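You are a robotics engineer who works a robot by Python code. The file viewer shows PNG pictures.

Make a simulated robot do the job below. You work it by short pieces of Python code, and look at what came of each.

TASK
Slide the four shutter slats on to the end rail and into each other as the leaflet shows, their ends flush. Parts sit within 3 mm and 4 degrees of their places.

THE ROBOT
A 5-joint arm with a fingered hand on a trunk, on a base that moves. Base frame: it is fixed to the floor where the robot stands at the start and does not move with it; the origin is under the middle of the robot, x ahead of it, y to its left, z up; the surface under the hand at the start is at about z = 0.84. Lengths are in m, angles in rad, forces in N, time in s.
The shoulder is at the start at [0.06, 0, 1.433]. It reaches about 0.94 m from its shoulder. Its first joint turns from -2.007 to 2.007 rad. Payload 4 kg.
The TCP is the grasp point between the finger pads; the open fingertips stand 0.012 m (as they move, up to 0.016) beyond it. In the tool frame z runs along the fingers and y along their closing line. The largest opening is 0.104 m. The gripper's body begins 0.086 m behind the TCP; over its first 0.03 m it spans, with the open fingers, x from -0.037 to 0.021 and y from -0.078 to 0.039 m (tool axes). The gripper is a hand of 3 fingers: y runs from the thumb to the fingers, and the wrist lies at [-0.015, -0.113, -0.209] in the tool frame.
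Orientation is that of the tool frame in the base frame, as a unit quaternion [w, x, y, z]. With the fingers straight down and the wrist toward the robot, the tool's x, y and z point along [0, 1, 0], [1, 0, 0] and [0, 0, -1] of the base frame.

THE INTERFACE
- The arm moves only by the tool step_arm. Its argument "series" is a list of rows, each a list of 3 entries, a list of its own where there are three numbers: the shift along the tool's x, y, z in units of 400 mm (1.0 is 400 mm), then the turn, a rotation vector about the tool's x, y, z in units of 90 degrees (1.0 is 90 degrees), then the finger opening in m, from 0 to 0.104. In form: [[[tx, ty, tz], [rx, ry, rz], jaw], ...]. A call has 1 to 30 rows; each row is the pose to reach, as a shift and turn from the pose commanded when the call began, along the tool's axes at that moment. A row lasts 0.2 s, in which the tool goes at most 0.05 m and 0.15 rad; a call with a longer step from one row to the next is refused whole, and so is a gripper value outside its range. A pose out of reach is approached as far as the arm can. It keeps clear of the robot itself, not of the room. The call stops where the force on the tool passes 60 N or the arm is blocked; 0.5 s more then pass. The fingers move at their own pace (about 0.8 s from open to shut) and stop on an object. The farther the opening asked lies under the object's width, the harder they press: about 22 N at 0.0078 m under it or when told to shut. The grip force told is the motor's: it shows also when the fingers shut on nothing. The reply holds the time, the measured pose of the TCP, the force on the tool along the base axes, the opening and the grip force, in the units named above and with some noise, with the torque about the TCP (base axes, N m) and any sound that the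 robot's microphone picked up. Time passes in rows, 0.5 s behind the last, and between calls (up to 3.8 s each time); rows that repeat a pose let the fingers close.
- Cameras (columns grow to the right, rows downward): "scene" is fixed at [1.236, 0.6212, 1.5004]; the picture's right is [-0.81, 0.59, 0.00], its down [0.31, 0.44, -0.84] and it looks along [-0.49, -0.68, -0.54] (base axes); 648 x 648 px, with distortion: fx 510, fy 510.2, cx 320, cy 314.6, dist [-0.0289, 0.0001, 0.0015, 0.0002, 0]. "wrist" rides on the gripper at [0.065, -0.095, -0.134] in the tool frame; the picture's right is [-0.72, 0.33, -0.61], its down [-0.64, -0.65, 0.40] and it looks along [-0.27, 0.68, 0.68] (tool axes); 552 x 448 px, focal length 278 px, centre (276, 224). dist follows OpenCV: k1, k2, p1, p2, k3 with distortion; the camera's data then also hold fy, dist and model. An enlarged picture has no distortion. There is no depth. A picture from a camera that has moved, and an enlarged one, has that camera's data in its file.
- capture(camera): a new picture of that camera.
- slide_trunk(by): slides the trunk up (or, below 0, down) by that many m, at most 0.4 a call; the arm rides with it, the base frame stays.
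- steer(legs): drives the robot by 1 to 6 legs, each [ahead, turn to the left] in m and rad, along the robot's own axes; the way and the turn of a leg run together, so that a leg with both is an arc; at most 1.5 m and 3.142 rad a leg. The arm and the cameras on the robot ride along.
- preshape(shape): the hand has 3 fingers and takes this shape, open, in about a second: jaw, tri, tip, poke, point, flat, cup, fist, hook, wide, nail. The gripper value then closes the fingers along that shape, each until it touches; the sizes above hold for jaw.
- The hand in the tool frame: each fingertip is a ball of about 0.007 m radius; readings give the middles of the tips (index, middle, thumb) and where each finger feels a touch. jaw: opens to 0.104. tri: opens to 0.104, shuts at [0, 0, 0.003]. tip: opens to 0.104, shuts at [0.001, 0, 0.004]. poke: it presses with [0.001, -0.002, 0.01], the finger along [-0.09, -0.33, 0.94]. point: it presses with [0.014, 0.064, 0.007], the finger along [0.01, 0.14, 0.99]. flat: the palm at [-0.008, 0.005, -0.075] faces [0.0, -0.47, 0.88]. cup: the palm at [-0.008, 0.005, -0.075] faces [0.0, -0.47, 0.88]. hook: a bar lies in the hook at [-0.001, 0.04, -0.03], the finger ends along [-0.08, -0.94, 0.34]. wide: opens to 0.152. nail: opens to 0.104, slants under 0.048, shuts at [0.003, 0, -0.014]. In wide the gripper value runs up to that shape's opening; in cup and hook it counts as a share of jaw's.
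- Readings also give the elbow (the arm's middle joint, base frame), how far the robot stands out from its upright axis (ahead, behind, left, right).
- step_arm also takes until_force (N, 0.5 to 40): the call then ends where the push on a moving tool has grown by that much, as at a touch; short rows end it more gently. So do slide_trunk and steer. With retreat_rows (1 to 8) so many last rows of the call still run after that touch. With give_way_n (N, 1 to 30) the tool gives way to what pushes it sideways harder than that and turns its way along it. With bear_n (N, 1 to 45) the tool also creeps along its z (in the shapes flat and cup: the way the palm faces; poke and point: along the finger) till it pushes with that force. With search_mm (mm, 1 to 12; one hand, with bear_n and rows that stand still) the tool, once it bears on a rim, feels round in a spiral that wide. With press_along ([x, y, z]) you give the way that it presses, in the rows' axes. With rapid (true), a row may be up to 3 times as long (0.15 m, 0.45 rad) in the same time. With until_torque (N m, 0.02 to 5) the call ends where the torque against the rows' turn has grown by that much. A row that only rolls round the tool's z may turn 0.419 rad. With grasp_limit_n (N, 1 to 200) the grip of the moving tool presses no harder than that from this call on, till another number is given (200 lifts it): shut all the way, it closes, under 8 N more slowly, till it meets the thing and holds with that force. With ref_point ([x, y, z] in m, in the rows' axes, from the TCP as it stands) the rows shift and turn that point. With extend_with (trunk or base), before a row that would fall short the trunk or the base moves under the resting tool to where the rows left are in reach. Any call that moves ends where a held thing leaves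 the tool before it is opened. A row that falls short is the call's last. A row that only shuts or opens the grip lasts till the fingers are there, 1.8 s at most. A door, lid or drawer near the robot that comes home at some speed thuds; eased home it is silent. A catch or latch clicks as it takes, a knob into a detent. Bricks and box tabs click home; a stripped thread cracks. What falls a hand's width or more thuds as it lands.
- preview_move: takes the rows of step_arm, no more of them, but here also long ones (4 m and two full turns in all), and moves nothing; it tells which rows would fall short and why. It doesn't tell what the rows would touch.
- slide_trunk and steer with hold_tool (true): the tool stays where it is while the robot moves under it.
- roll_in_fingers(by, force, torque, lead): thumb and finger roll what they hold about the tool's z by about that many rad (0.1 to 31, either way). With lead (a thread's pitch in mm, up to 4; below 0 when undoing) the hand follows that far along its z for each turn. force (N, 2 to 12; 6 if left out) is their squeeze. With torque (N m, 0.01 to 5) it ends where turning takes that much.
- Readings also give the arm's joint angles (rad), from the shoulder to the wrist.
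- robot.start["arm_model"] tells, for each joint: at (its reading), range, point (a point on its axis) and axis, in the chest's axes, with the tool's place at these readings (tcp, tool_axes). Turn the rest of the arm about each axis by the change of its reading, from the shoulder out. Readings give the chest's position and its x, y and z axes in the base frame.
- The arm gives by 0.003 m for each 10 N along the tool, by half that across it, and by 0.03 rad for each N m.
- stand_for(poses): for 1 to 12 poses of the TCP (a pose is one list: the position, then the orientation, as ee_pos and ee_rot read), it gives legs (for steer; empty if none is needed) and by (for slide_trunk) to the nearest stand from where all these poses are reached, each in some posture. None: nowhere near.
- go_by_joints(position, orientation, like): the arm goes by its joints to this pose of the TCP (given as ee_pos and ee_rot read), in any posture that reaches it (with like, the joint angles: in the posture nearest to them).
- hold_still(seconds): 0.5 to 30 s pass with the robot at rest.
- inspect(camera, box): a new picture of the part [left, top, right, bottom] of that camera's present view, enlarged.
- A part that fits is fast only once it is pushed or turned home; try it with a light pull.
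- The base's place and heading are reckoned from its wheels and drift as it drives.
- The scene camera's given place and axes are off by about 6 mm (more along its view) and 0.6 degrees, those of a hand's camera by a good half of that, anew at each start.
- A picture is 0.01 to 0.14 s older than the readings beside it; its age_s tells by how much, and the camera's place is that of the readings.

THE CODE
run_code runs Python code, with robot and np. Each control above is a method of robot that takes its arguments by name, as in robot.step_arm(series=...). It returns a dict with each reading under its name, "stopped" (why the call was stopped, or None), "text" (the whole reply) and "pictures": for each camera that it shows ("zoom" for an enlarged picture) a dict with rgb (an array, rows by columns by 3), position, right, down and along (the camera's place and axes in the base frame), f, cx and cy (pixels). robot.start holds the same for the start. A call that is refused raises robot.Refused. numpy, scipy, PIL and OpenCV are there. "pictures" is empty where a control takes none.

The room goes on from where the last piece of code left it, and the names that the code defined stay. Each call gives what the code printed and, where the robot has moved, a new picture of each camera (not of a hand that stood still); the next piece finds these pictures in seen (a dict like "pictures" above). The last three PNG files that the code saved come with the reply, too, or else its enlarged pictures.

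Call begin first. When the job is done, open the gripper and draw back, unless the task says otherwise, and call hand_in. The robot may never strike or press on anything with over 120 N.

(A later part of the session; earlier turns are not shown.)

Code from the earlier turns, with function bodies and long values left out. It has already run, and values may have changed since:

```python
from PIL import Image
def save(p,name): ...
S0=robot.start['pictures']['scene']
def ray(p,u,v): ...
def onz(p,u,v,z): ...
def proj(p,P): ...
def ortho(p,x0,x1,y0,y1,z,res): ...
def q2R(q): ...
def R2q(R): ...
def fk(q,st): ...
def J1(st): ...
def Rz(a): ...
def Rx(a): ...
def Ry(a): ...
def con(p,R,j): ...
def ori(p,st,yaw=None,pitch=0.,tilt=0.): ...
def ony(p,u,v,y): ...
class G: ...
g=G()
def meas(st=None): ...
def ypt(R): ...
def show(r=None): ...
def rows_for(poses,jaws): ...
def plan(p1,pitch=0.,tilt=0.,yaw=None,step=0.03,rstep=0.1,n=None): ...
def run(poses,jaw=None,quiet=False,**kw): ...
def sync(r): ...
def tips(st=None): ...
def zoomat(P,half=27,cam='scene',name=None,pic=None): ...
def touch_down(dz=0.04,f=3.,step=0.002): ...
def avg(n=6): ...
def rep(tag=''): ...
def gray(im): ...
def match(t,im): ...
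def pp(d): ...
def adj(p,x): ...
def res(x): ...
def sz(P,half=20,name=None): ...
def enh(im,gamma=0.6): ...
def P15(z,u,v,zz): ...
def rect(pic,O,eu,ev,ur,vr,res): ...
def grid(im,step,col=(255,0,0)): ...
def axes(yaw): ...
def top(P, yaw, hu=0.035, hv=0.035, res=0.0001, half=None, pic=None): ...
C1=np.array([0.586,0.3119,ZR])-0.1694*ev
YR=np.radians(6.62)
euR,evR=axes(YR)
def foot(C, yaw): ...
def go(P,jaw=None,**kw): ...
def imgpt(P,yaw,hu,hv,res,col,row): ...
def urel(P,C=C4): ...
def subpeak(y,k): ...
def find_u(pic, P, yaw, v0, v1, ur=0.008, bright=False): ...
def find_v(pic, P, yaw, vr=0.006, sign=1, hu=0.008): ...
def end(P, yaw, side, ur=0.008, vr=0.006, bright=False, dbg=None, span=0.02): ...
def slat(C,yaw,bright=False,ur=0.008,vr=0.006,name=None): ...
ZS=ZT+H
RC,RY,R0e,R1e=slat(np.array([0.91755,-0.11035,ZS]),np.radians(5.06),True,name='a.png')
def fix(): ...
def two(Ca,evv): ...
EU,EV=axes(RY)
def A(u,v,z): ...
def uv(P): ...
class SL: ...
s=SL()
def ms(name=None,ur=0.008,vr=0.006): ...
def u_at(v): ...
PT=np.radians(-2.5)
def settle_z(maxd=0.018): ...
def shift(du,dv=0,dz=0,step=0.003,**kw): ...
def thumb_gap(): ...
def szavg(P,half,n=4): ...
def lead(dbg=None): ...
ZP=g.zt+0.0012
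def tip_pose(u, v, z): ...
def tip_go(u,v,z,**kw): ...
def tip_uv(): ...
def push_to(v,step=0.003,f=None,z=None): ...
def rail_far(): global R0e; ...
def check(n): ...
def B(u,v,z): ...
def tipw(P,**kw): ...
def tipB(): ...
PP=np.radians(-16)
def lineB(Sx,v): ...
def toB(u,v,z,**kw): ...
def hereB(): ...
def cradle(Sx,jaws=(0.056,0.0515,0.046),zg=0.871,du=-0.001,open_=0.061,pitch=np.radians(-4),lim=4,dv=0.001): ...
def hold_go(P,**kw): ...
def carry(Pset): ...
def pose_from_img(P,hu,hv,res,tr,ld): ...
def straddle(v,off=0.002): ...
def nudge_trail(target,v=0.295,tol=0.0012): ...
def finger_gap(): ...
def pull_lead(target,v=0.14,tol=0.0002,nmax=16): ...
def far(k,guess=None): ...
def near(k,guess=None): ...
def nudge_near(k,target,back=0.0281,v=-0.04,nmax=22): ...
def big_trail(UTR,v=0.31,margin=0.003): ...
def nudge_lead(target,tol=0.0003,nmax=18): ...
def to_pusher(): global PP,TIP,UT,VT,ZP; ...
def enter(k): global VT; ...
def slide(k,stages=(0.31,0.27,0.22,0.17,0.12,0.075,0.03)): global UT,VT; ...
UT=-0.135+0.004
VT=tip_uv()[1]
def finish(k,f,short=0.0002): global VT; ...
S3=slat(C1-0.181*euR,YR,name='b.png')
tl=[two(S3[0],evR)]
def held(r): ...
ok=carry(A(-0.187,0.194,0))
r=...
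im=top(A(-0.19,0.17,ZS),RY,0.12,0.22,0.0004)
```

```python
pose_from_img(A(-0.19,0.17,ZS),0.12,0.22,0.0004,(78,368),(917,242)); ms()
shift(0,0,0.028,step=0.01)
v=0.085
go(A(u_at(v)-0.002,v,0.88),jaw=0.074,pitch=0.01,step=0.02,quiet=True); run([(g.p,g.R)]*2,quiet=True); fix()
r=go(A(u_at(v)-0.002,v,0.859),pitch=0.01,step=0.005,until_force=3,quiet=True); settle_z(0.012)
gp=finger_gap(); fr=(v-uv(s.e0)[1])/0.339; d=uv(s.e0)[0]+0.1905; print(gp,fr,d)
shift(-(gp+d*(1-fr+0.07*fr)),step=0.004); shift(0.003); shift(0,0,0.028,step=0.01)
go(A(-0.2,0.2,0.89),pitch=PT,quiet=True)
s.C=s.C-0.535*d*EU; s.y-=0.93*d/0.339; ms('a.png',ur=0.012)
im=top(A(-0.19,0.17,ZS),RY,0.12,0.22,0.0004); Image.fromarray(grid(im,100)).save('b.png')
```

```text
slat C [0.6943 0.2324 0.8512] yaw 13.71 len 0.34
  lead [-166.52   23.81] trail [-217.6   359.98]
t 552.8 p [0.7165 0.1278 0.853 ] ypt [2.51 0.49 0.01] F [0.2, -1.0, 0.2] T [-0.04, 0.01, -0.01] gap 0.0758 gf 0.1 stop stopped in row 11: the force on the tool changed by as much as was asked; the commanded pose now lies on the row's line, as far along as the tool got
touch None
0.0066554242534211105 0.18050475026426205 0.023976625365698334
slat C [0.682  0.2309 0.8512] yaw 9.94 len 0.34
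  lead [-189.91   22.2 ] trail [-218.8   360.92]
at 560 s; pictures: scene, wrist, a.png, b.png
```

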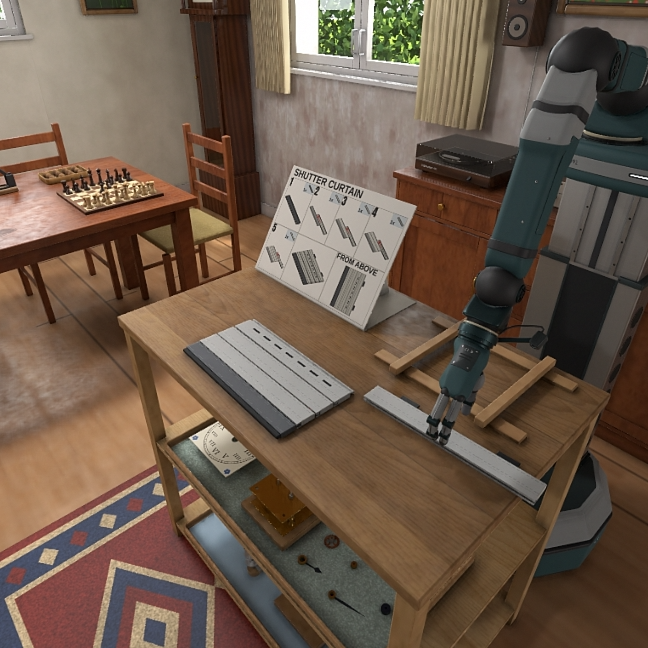

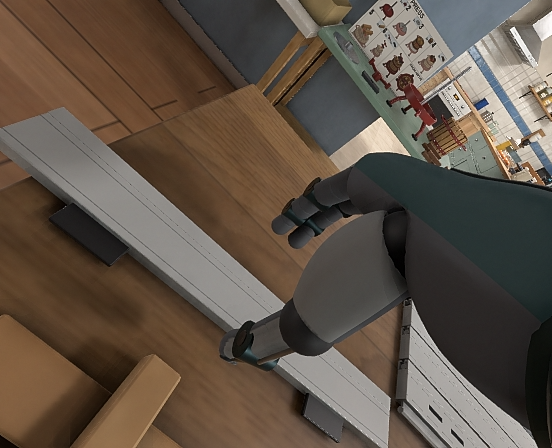

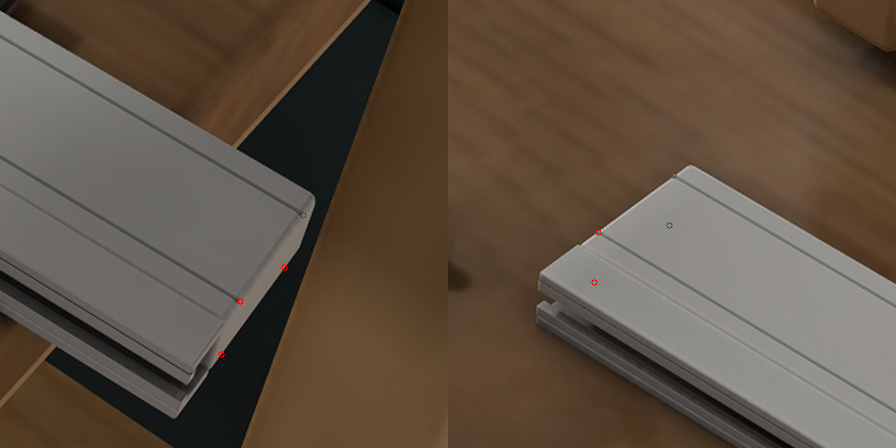

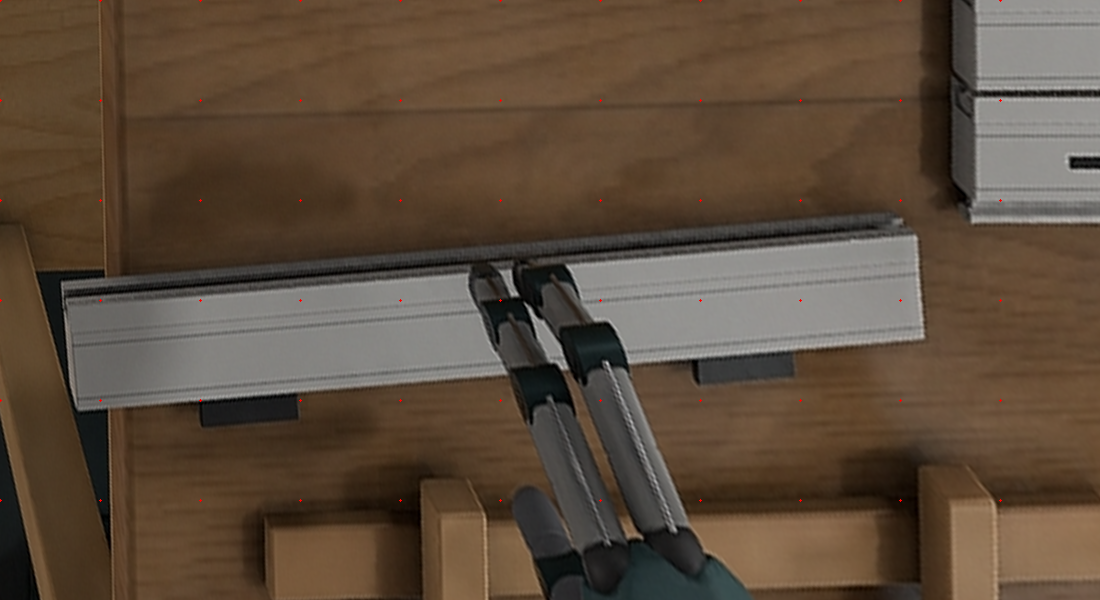

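```python
straddle(0.304,0.007)
gp,v=thumb_gap(); gp-=0.0012; fr=(v-uv(s.e0)[1])/0.339
d=-0.1838-uv(s.e1)[0]; need=d*(fr+0.1*(1-fr)); print(gp,fr,need)
shift(gp+need,step=0.004)
shift(-0.003); shift(0,0,0.028,step=0.01); go(A(-0.185,0.20,0.89),pitch=PT,quiet=True)
s.C=s.C+0.55*d*EU; s.y-=0.9*d/0.339; ms('a.png',ur=0.012)
```

```text
t 565.9 p [0.6685 0.3424 0.8534] ypt [22.69 -2.19 -0.19] F [0.4, 0.2, 0.0] T [-0.03, 0.02, 0.03] gap 0.0816 gf 0.1 stop stopped in row 11: the force on the tool changed by as much as was asked; the commanded pose now lies on the row's line, as far along as the tool got
touch [None, None, [0.0033, -0.0523, 0.0109]]
thumb gap (np.float64(0.0055943367687228684), np.float64(0.2914390204828466)) [0.6251 0.3262 0.8486]
0.004394336768722869 0.7942240484751668 0.02851831654346951
slat C [0.703  0.2325 0.8512] yaw 4.68 len 0.3397
  lead [-184.48   21.43] trail [-182.18  361.17]
at 572 s; pictures: scene, wrist, a.png
```

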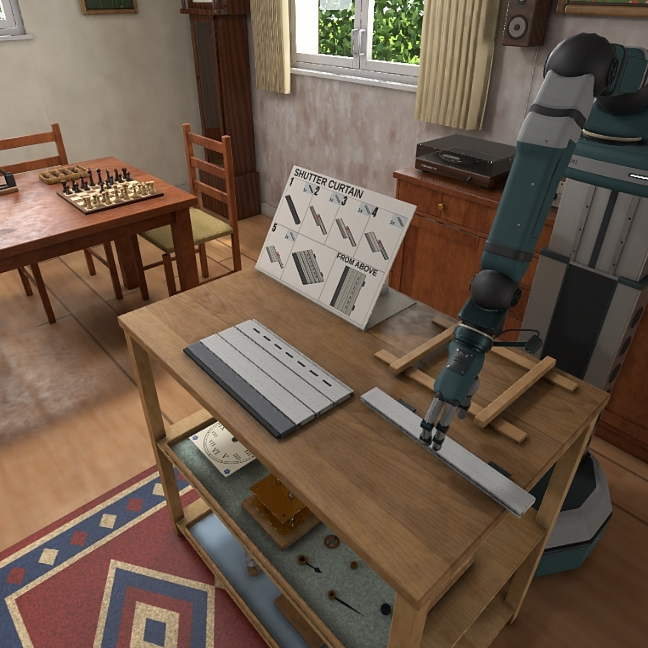

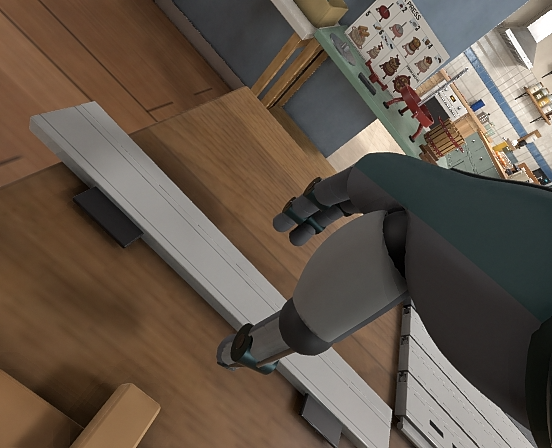

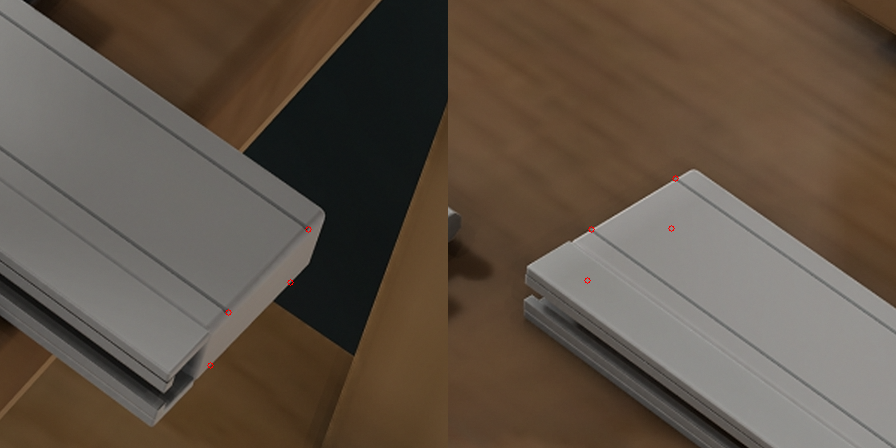

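```python
def thumb_gap():
    T=tips()[2]; u,v=uv(T); return u_at(v)-0.0158-0.0078-u, v
straddle(0.138,0.012); nudge_lead(-0.1800); s.C=s.C+0.003*EU; ms('a.png')
```

```text
t 577.7 p [0.7181 0.1799 0.8535] ypt [ 7.22 -2.52  0.08] F [-0.4, 0.1, 0.1] T [0.0, -0.01, 0.0] gap 0.0817 gf 0.0 stop stopped in row 12: the force on the tool changed by as much as was asked; the commanded pose now lies on the row's line, as far along as the tool got
touch None
thumb gap (np.float64(0.011551173264922276), np.float64(0.13775908015763372)) [0.6724 0.1761 0.8493]
0 lead err mm 4.45 gap 1.8
1 lead err mm 4.45 gap 0.9
2 lead err mm 4.35 gap -1.3
3 lead err mm 3.31 gap -1.3
4 lead err mm 0.63 gap -0.4
5 lead err mm 0.47 gap -0.4
6 lead err mm -0.24 gap -0.4
slat C [0.7063 0.2328 0.8512] yaw 5.28 len 0.3397
  lead [-179.45   21.45] trail [-180.68  361.17]
at 583 s; pictures: scene, wrist, a.png
```

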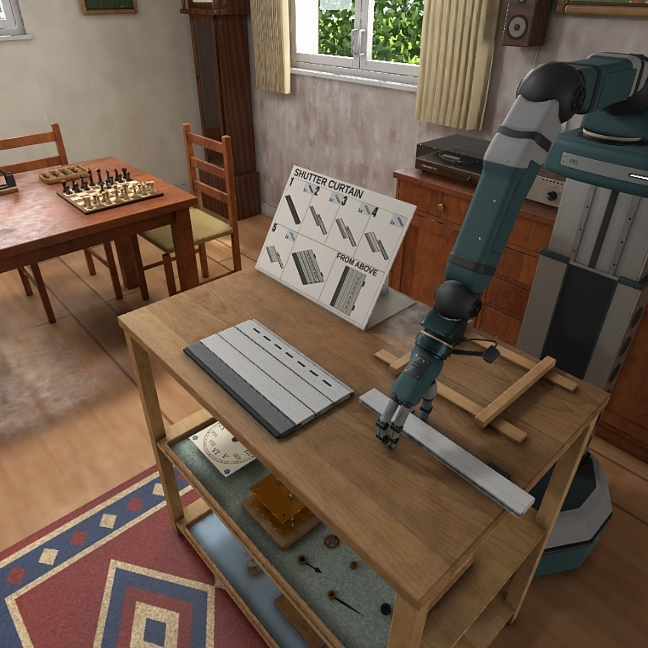

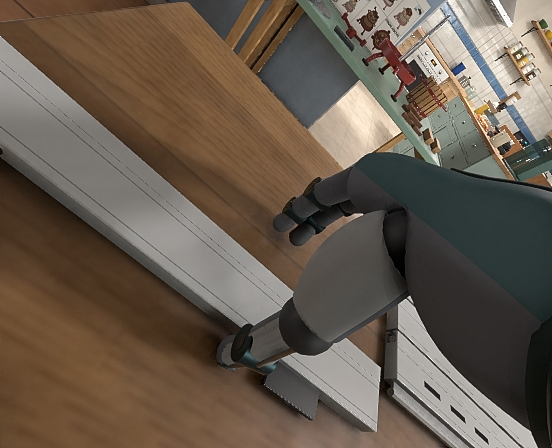

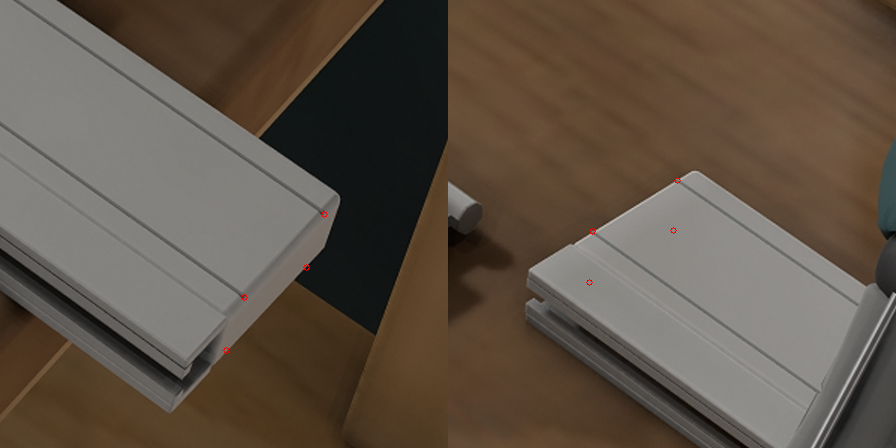

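```python
POFF=0.0065
to_pusher(); ok=enter(4); print(ok)
z=sz(A(-0.165,0,0.847),25,'a.png')
```

```text
[-0.1734  0.3794] 0.8481029176141333
prev near [-134.8135    0.5057] far [-134.6926 -337.8111]
tip [-173.9  355.7] z 0.8461 F [0.4, 1.1, -0.3] None None
lead [-179.805    8.505]
tip [-172.5  350.2] z 0.8476 F [-0.2, 0.9, -0.1] None None
lead [-179.9123    3.2556] spacing 45.09878437584167
tip [-173.   349.4] z 0.8479 F [0.1, 0.6, -0.5] None None
   prev moved [-0. -0.]
tip [-174.3  349.6] z 0.848 F [0.6, 0.5, -0.4] None None
   prev moved [-0.01 -0.01]
tip [-172.7  346.1] z 0.8485 F [0.4, 0.7, 0.0] None None
   prev moved [-0. -0.]
tip [-174.6  345.5] z 0.8466 F [0.3, 0.4, -0.1] None None
   prev moved [-0. -0.]
tip [-173.9  344.4] z 0.8481 F [0.2, -0.4, 1.1] None None
   prev moved [-0.  0.]
tip [-173.   342.9] z 0.8474 F [0.5, 0.2, 0.3] None None
   prev moved [-0.01 -0.  ]
tip [-173.7  342.4] z 0.8463 F [-0.2, -0.1, -0.6] None None
   prev moved [-0. -0.]
True
at 599 s; pictures: scene, wrist, a.png
```

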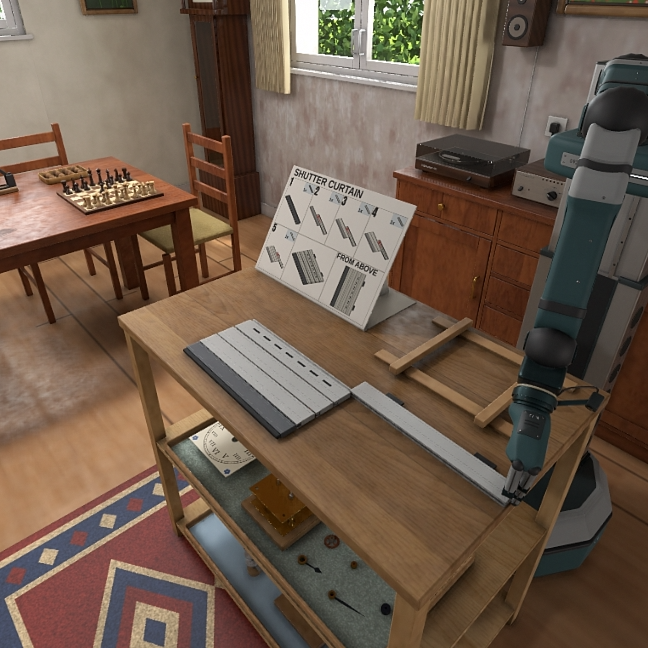

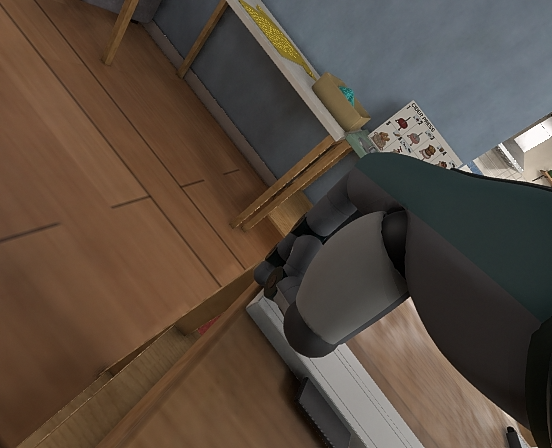

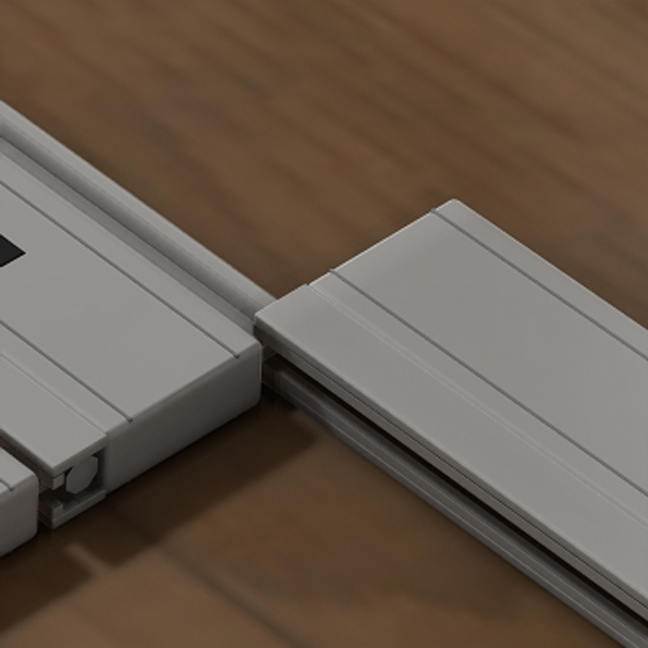

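```python
def slide(k,stages=(0.335,0.31,0.27,0.22,0.17,0.12,0.075,0.03)):
    global UT,VT,ZO
    f0=far(k-1); a=uv(f0); b=uv(g.prev_near); off=0.; ZO=0.002
    for v in stages:
        ul=b[0]+(b[0]-a[0])*(v-b[1])/(b[1]-a[1])-0.0451+POFF
        UT=ul-off; VT=v
        r=push_to(v,0.004,f=5,z=ZP+ZO); m=(uv(far(k-1,f0))-a)*1000; print('   prev moved',m.round(2),'want u',round(ul*1000,1))
        if r['stopped'] or abs(m[1])>1.0: return False
        off+=0.4*(tip_uv()[0]-ul); ZO+=0.5*(0.8493-tips()[0][2])
    return True
ok=slide(4); print(ok,ZO)
```

```text
tip [-173.2  334. ] z 0.8495 F [-0.6, 0.1, 0.5] None None
   prev moved [ 0. -0.] want u -173.5
tip [-172.9  309.1] z 0.848 F [0.1, 0.1, 0.1] None None
   prev moved [-0. -0.] want u -173.5
tip [-171.8  269.1] z 0.8497 F [0.3, 0.5, -0.4] None None
   prev moved [ 0. -0.] want u -173.5
tip [-173.2  219. ] z 0.8483 F [-0.2, 0.3, 0.9] None None
   prev moved [-0.  0.] want u -173.5
tip [-173.7  169. ] z 0.8484 F [0.1, -0.2, -0.3] None None
   prev moved [-0.  0.] want u -173.5
tip [-173.6  117.6] z 0.8487 F [-0.5, 0.3, 0.1] None None
   prev moved [-0.01 -0.  ] want u -173.5
tip [-173.5   74.3] z 0.8491 F [-0.4, 0.6, 0.4] None None
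   prev moved [-0. -0.] want u -173.4
tip [-173.4   28.8] z 0.8502 F [0.4, -0.5, -0.4] None None
   prev moved [-0.02 -0.  ] want u -173.4
True 0.003194217179029844
at 621 s; pictures: scene, wrist, 911_zoom.png, 913_zoom.png, 915_zoom.png
```

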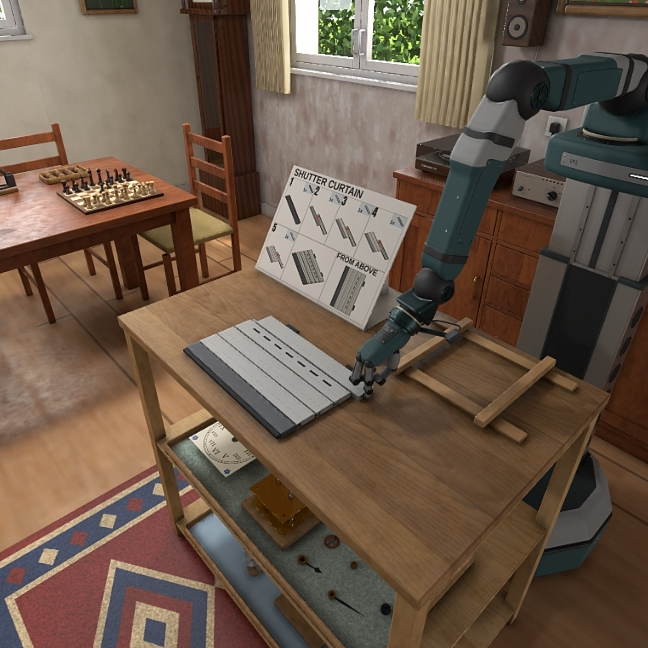

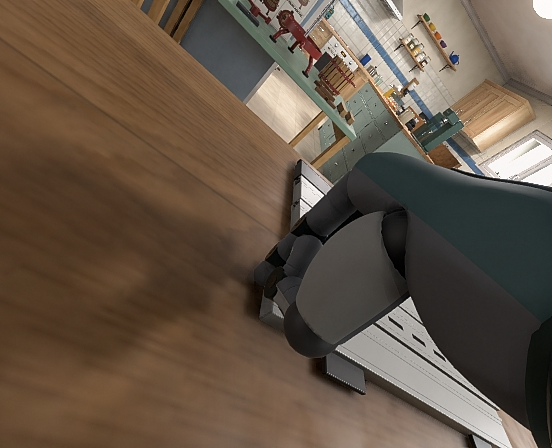

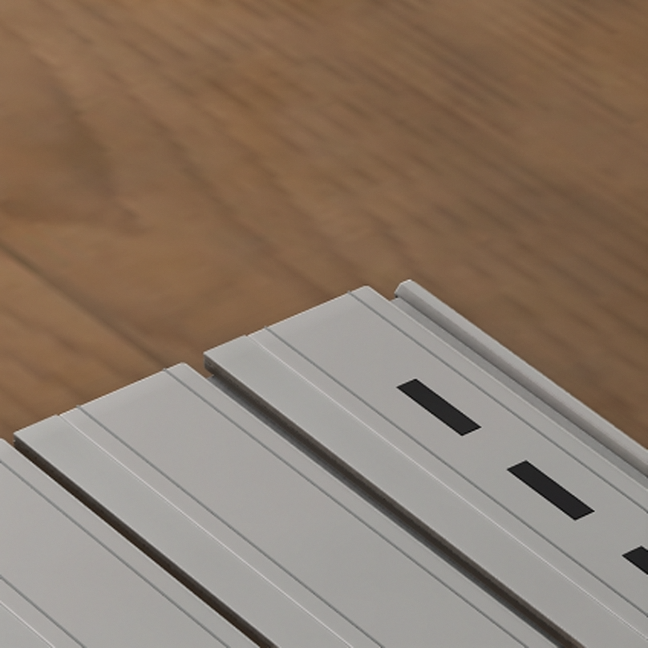

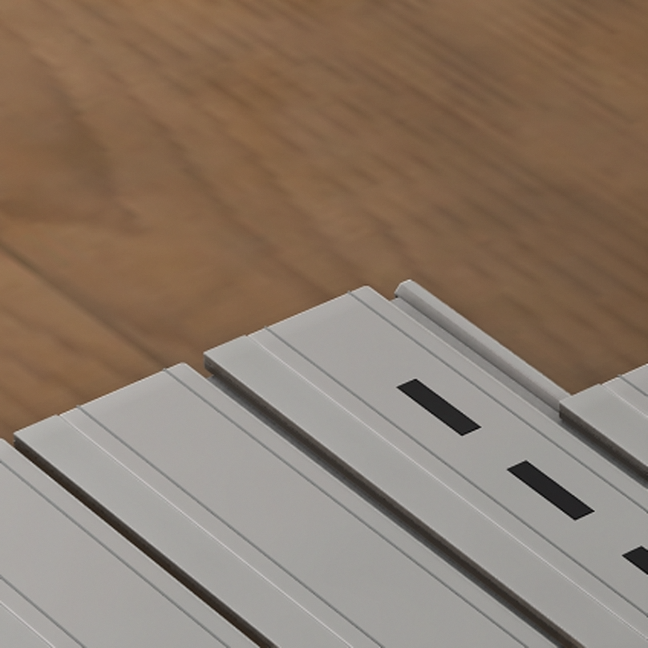

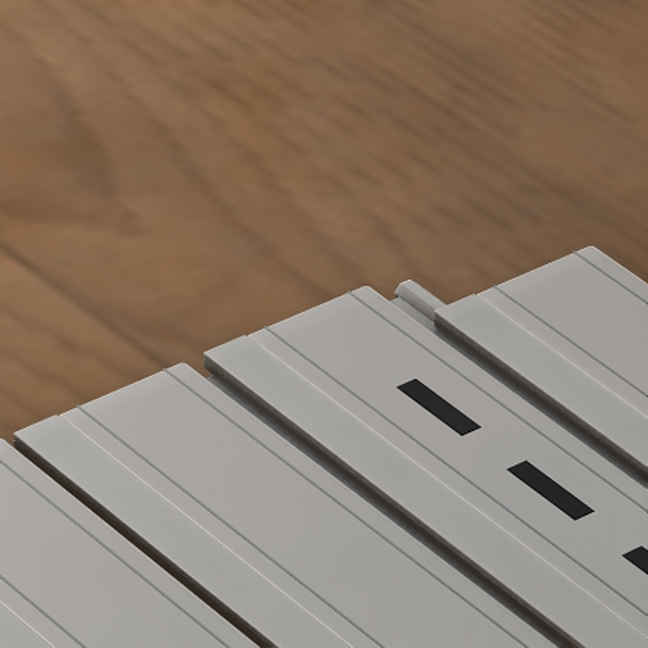

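```python
s.e0=end(A(-0.180,0.0218-0.3386,ZS),RY,-1,0.005,0.006)
for i in range(14):
    e=uv(s.e0)[1]-uv(R0e)[1]; print('to go mm',round(e*1000,2),'u',round(uv(s.e0)[0]*1000,2))
    if e<0.0007: break
    d=e-0.004 if e>0.006 else max(0.0005,0.4*e)
    VT-=d; push_to(VT,0.002,z=ZP+ZO)
    s.e0=end(s.e0-d*EV,RY,-1,0.004,0.004)
push_to(VT+0.012,0.004,z=ZP+ZO+0.0005)
shift(0,0,0.05,step=0.01); go(A(-0.27,0.22,0.98),pitch=PP)
E=check(4)
z=sz(A(-0.09,0,0.847),62,'a.png'); z=sz(A(-0.09,-0.338,0.847),52,'b.png')
im=top(A(-0.09,-0.169,ZS),RY,0.135,0.19,0.0004); Image.fromarray(im).save('c.png')
```

```text
to go mm 19.4 u -181.32
tip [-173.4   12.2] z 0.8502 F [-0.7, 0.2, -0.5] None None
to go mm 5.03 u -181.26
tip [-173.8   12.3] z 0.8486 F [0.3, -1.0, 0.7] None None
to go mm 3.54 u -181.25
tip [-172.4   10.8] z 0.85 F [0.6, 0.5, 0.3] None None
to go mm 2.05 u -181.29
tip [-173.3    8.5] z 0.8487 F [-0.2, 0.2, 0.3] None None
to go mm 0.62 u -181.23
tip [-174.1   21.8] z 0.8499 F [0.5, -0.5, 0.4] None None
t 630.5 p [0.6146 0.2527 0.9789] ypt [ 16.38 -12.1   -0.27] F [0.1, 0.3, -0.7] T [0.04, -0.01, -0.02] gap 0.0 gf 0.0 stop None
0 near [-0.   -0.01] far [   0.  -338.4]
1 near [-45.69  -0.44] far [ -43.89 -338.86]
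2 near [-90.42   0.22] far [ -88.16 -338.17]
3 near [-134.82    0.5 ] far [-134.71 -337.81]
4 near [-180.62    0.25] far [-181.24 -337.99]
at 630 s; pictures: scene, wrist, a.png, b.png, c.png
```

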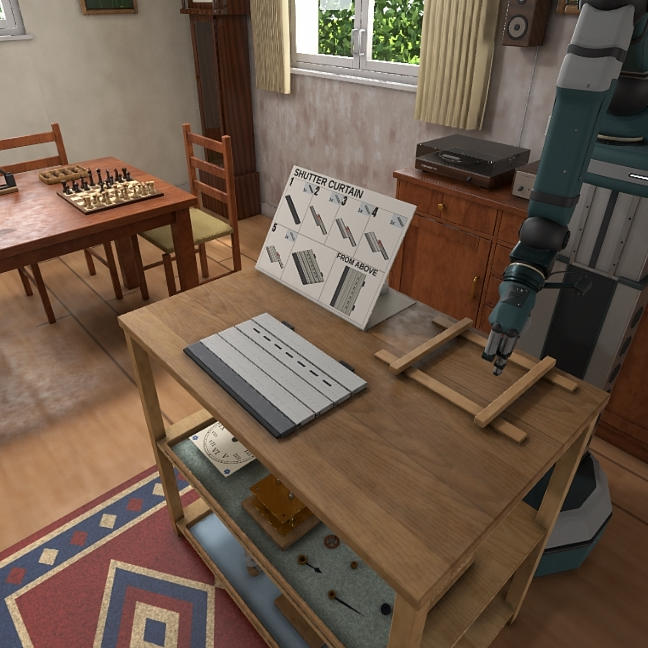

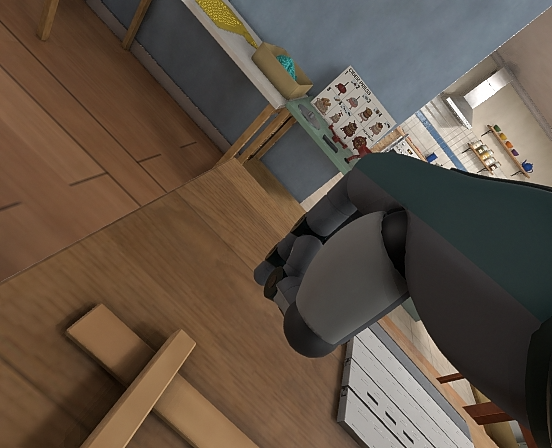

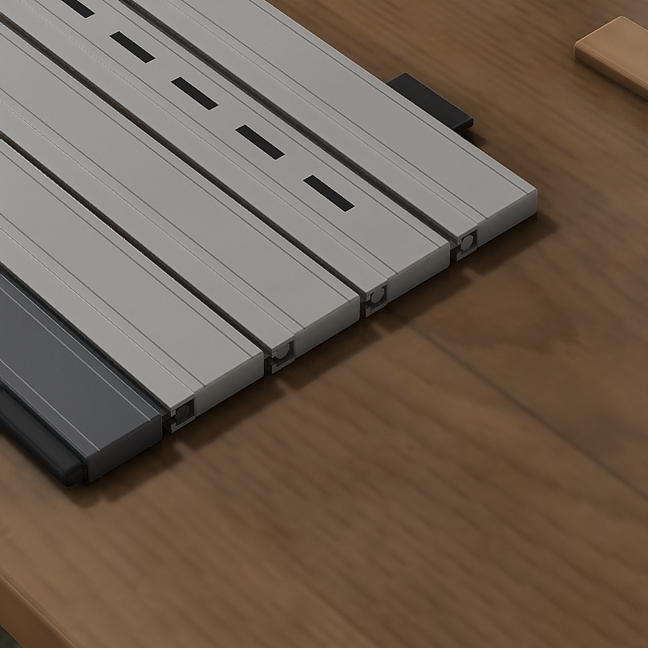

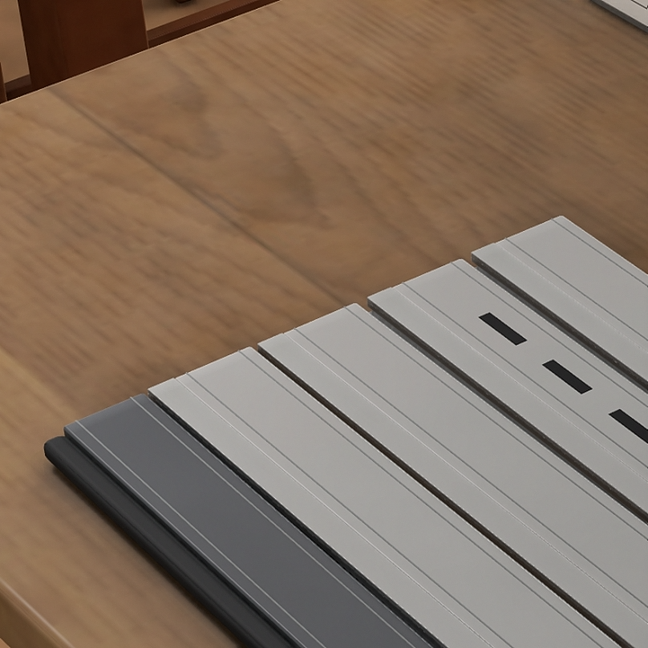

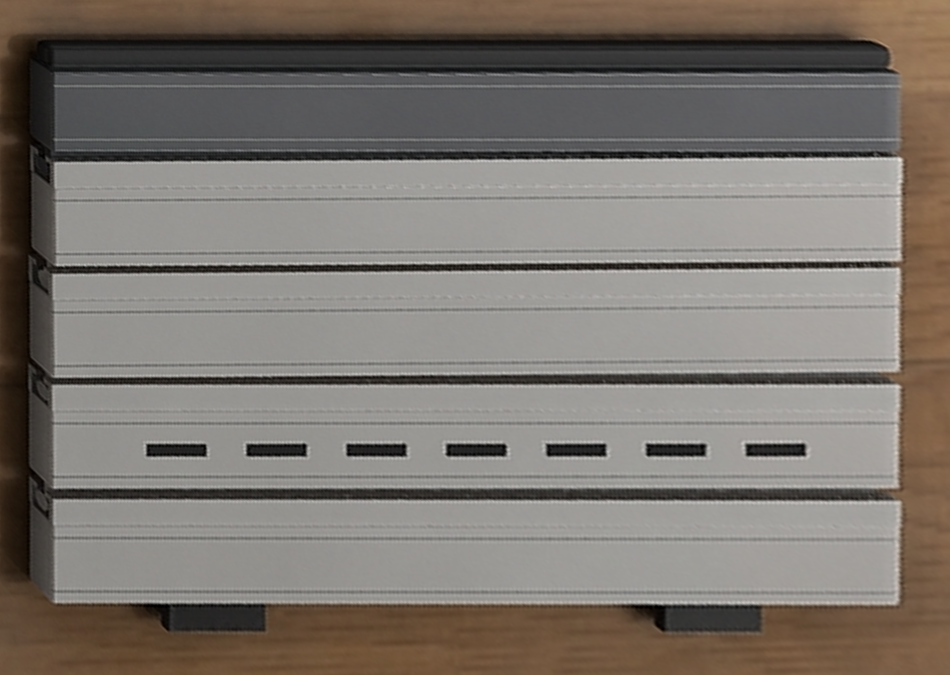

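```python
go([0.52,0.17,1.0],pitch=PP,quiet=True)
r=robot.slide_trunk(by=0.08); sync(r)
r=robot.preshape(shape='jaw'); g.st=r; g.jaw=0.104
r=run([(g.p,g.R)]*3,jaw=0.104); r=robot.hold_still(seconds=3); g.st=r; show()
E=check(4)
now=robot.capture(camera='scene')['pictures']['scene']
Image.fromarray(np.hstack([S0['rgb'][140:480,160:620],now['rgb'][140:480,160:620]])).save('a.png')
```

```text
t 636.2 p [0.5202 0.1679 1.0775] ypt [  9.19 -11.93  -0.55] F [-0.5, -0.2, -0.4] T [0.0, -0.02, 0.01] gap 0.1029 gf 0.1 stop None
t 639.2 p [0.5205 0.1681 1.0776] ypt [  9.19 -11.93  -0.55] F [0.6, -0.1, -0.1] T [0.01, -0.02, -0.01] gap 0.1029 gf 0.0 stop None
0 near [-0.  0.] far [   0.   -338.41]
1 near [-45.69  -0.44] far [ -43.89 -338.86]
2 near [-90.42   0.22] far [ -88.17 -338.17]
3 near [-134.82    0.5 ] far [-134.71 -337.82]
4 near [-180.62    0.26] far [-181.24 -337.99]
at 639 s; pictures: scene, wrist, a.png
```

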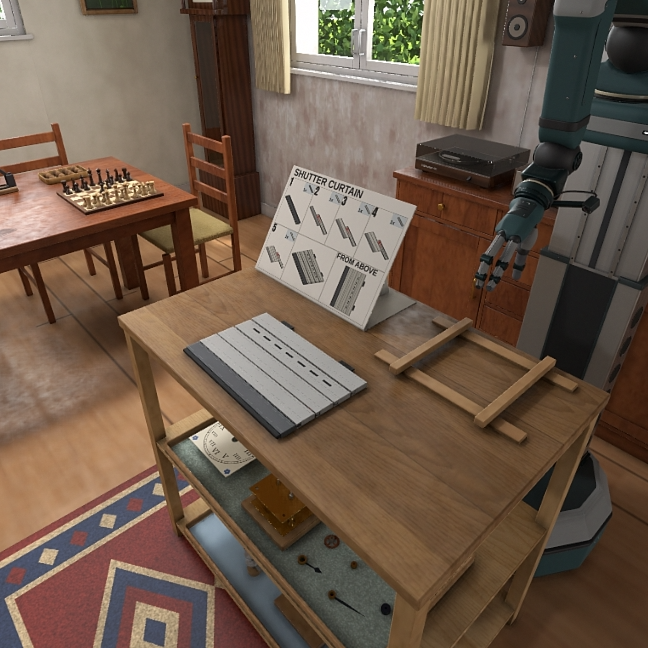

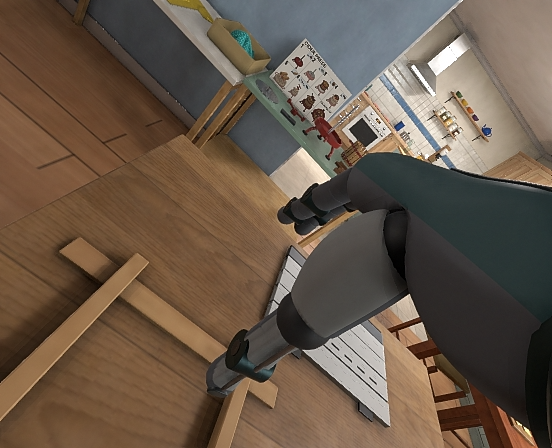

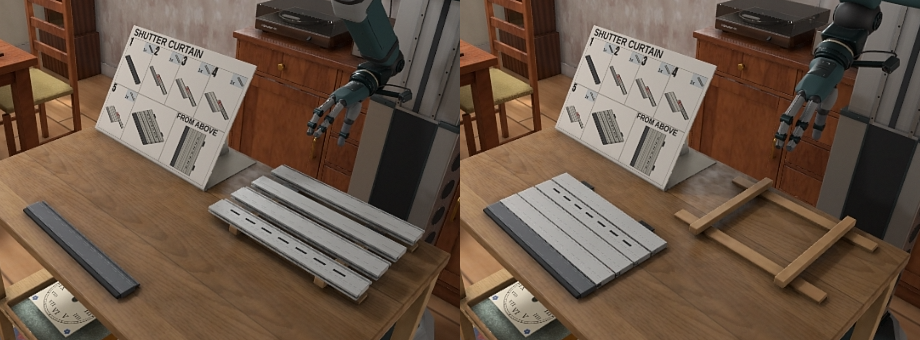

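Request:
hand_in()

```text
Handed in.
```

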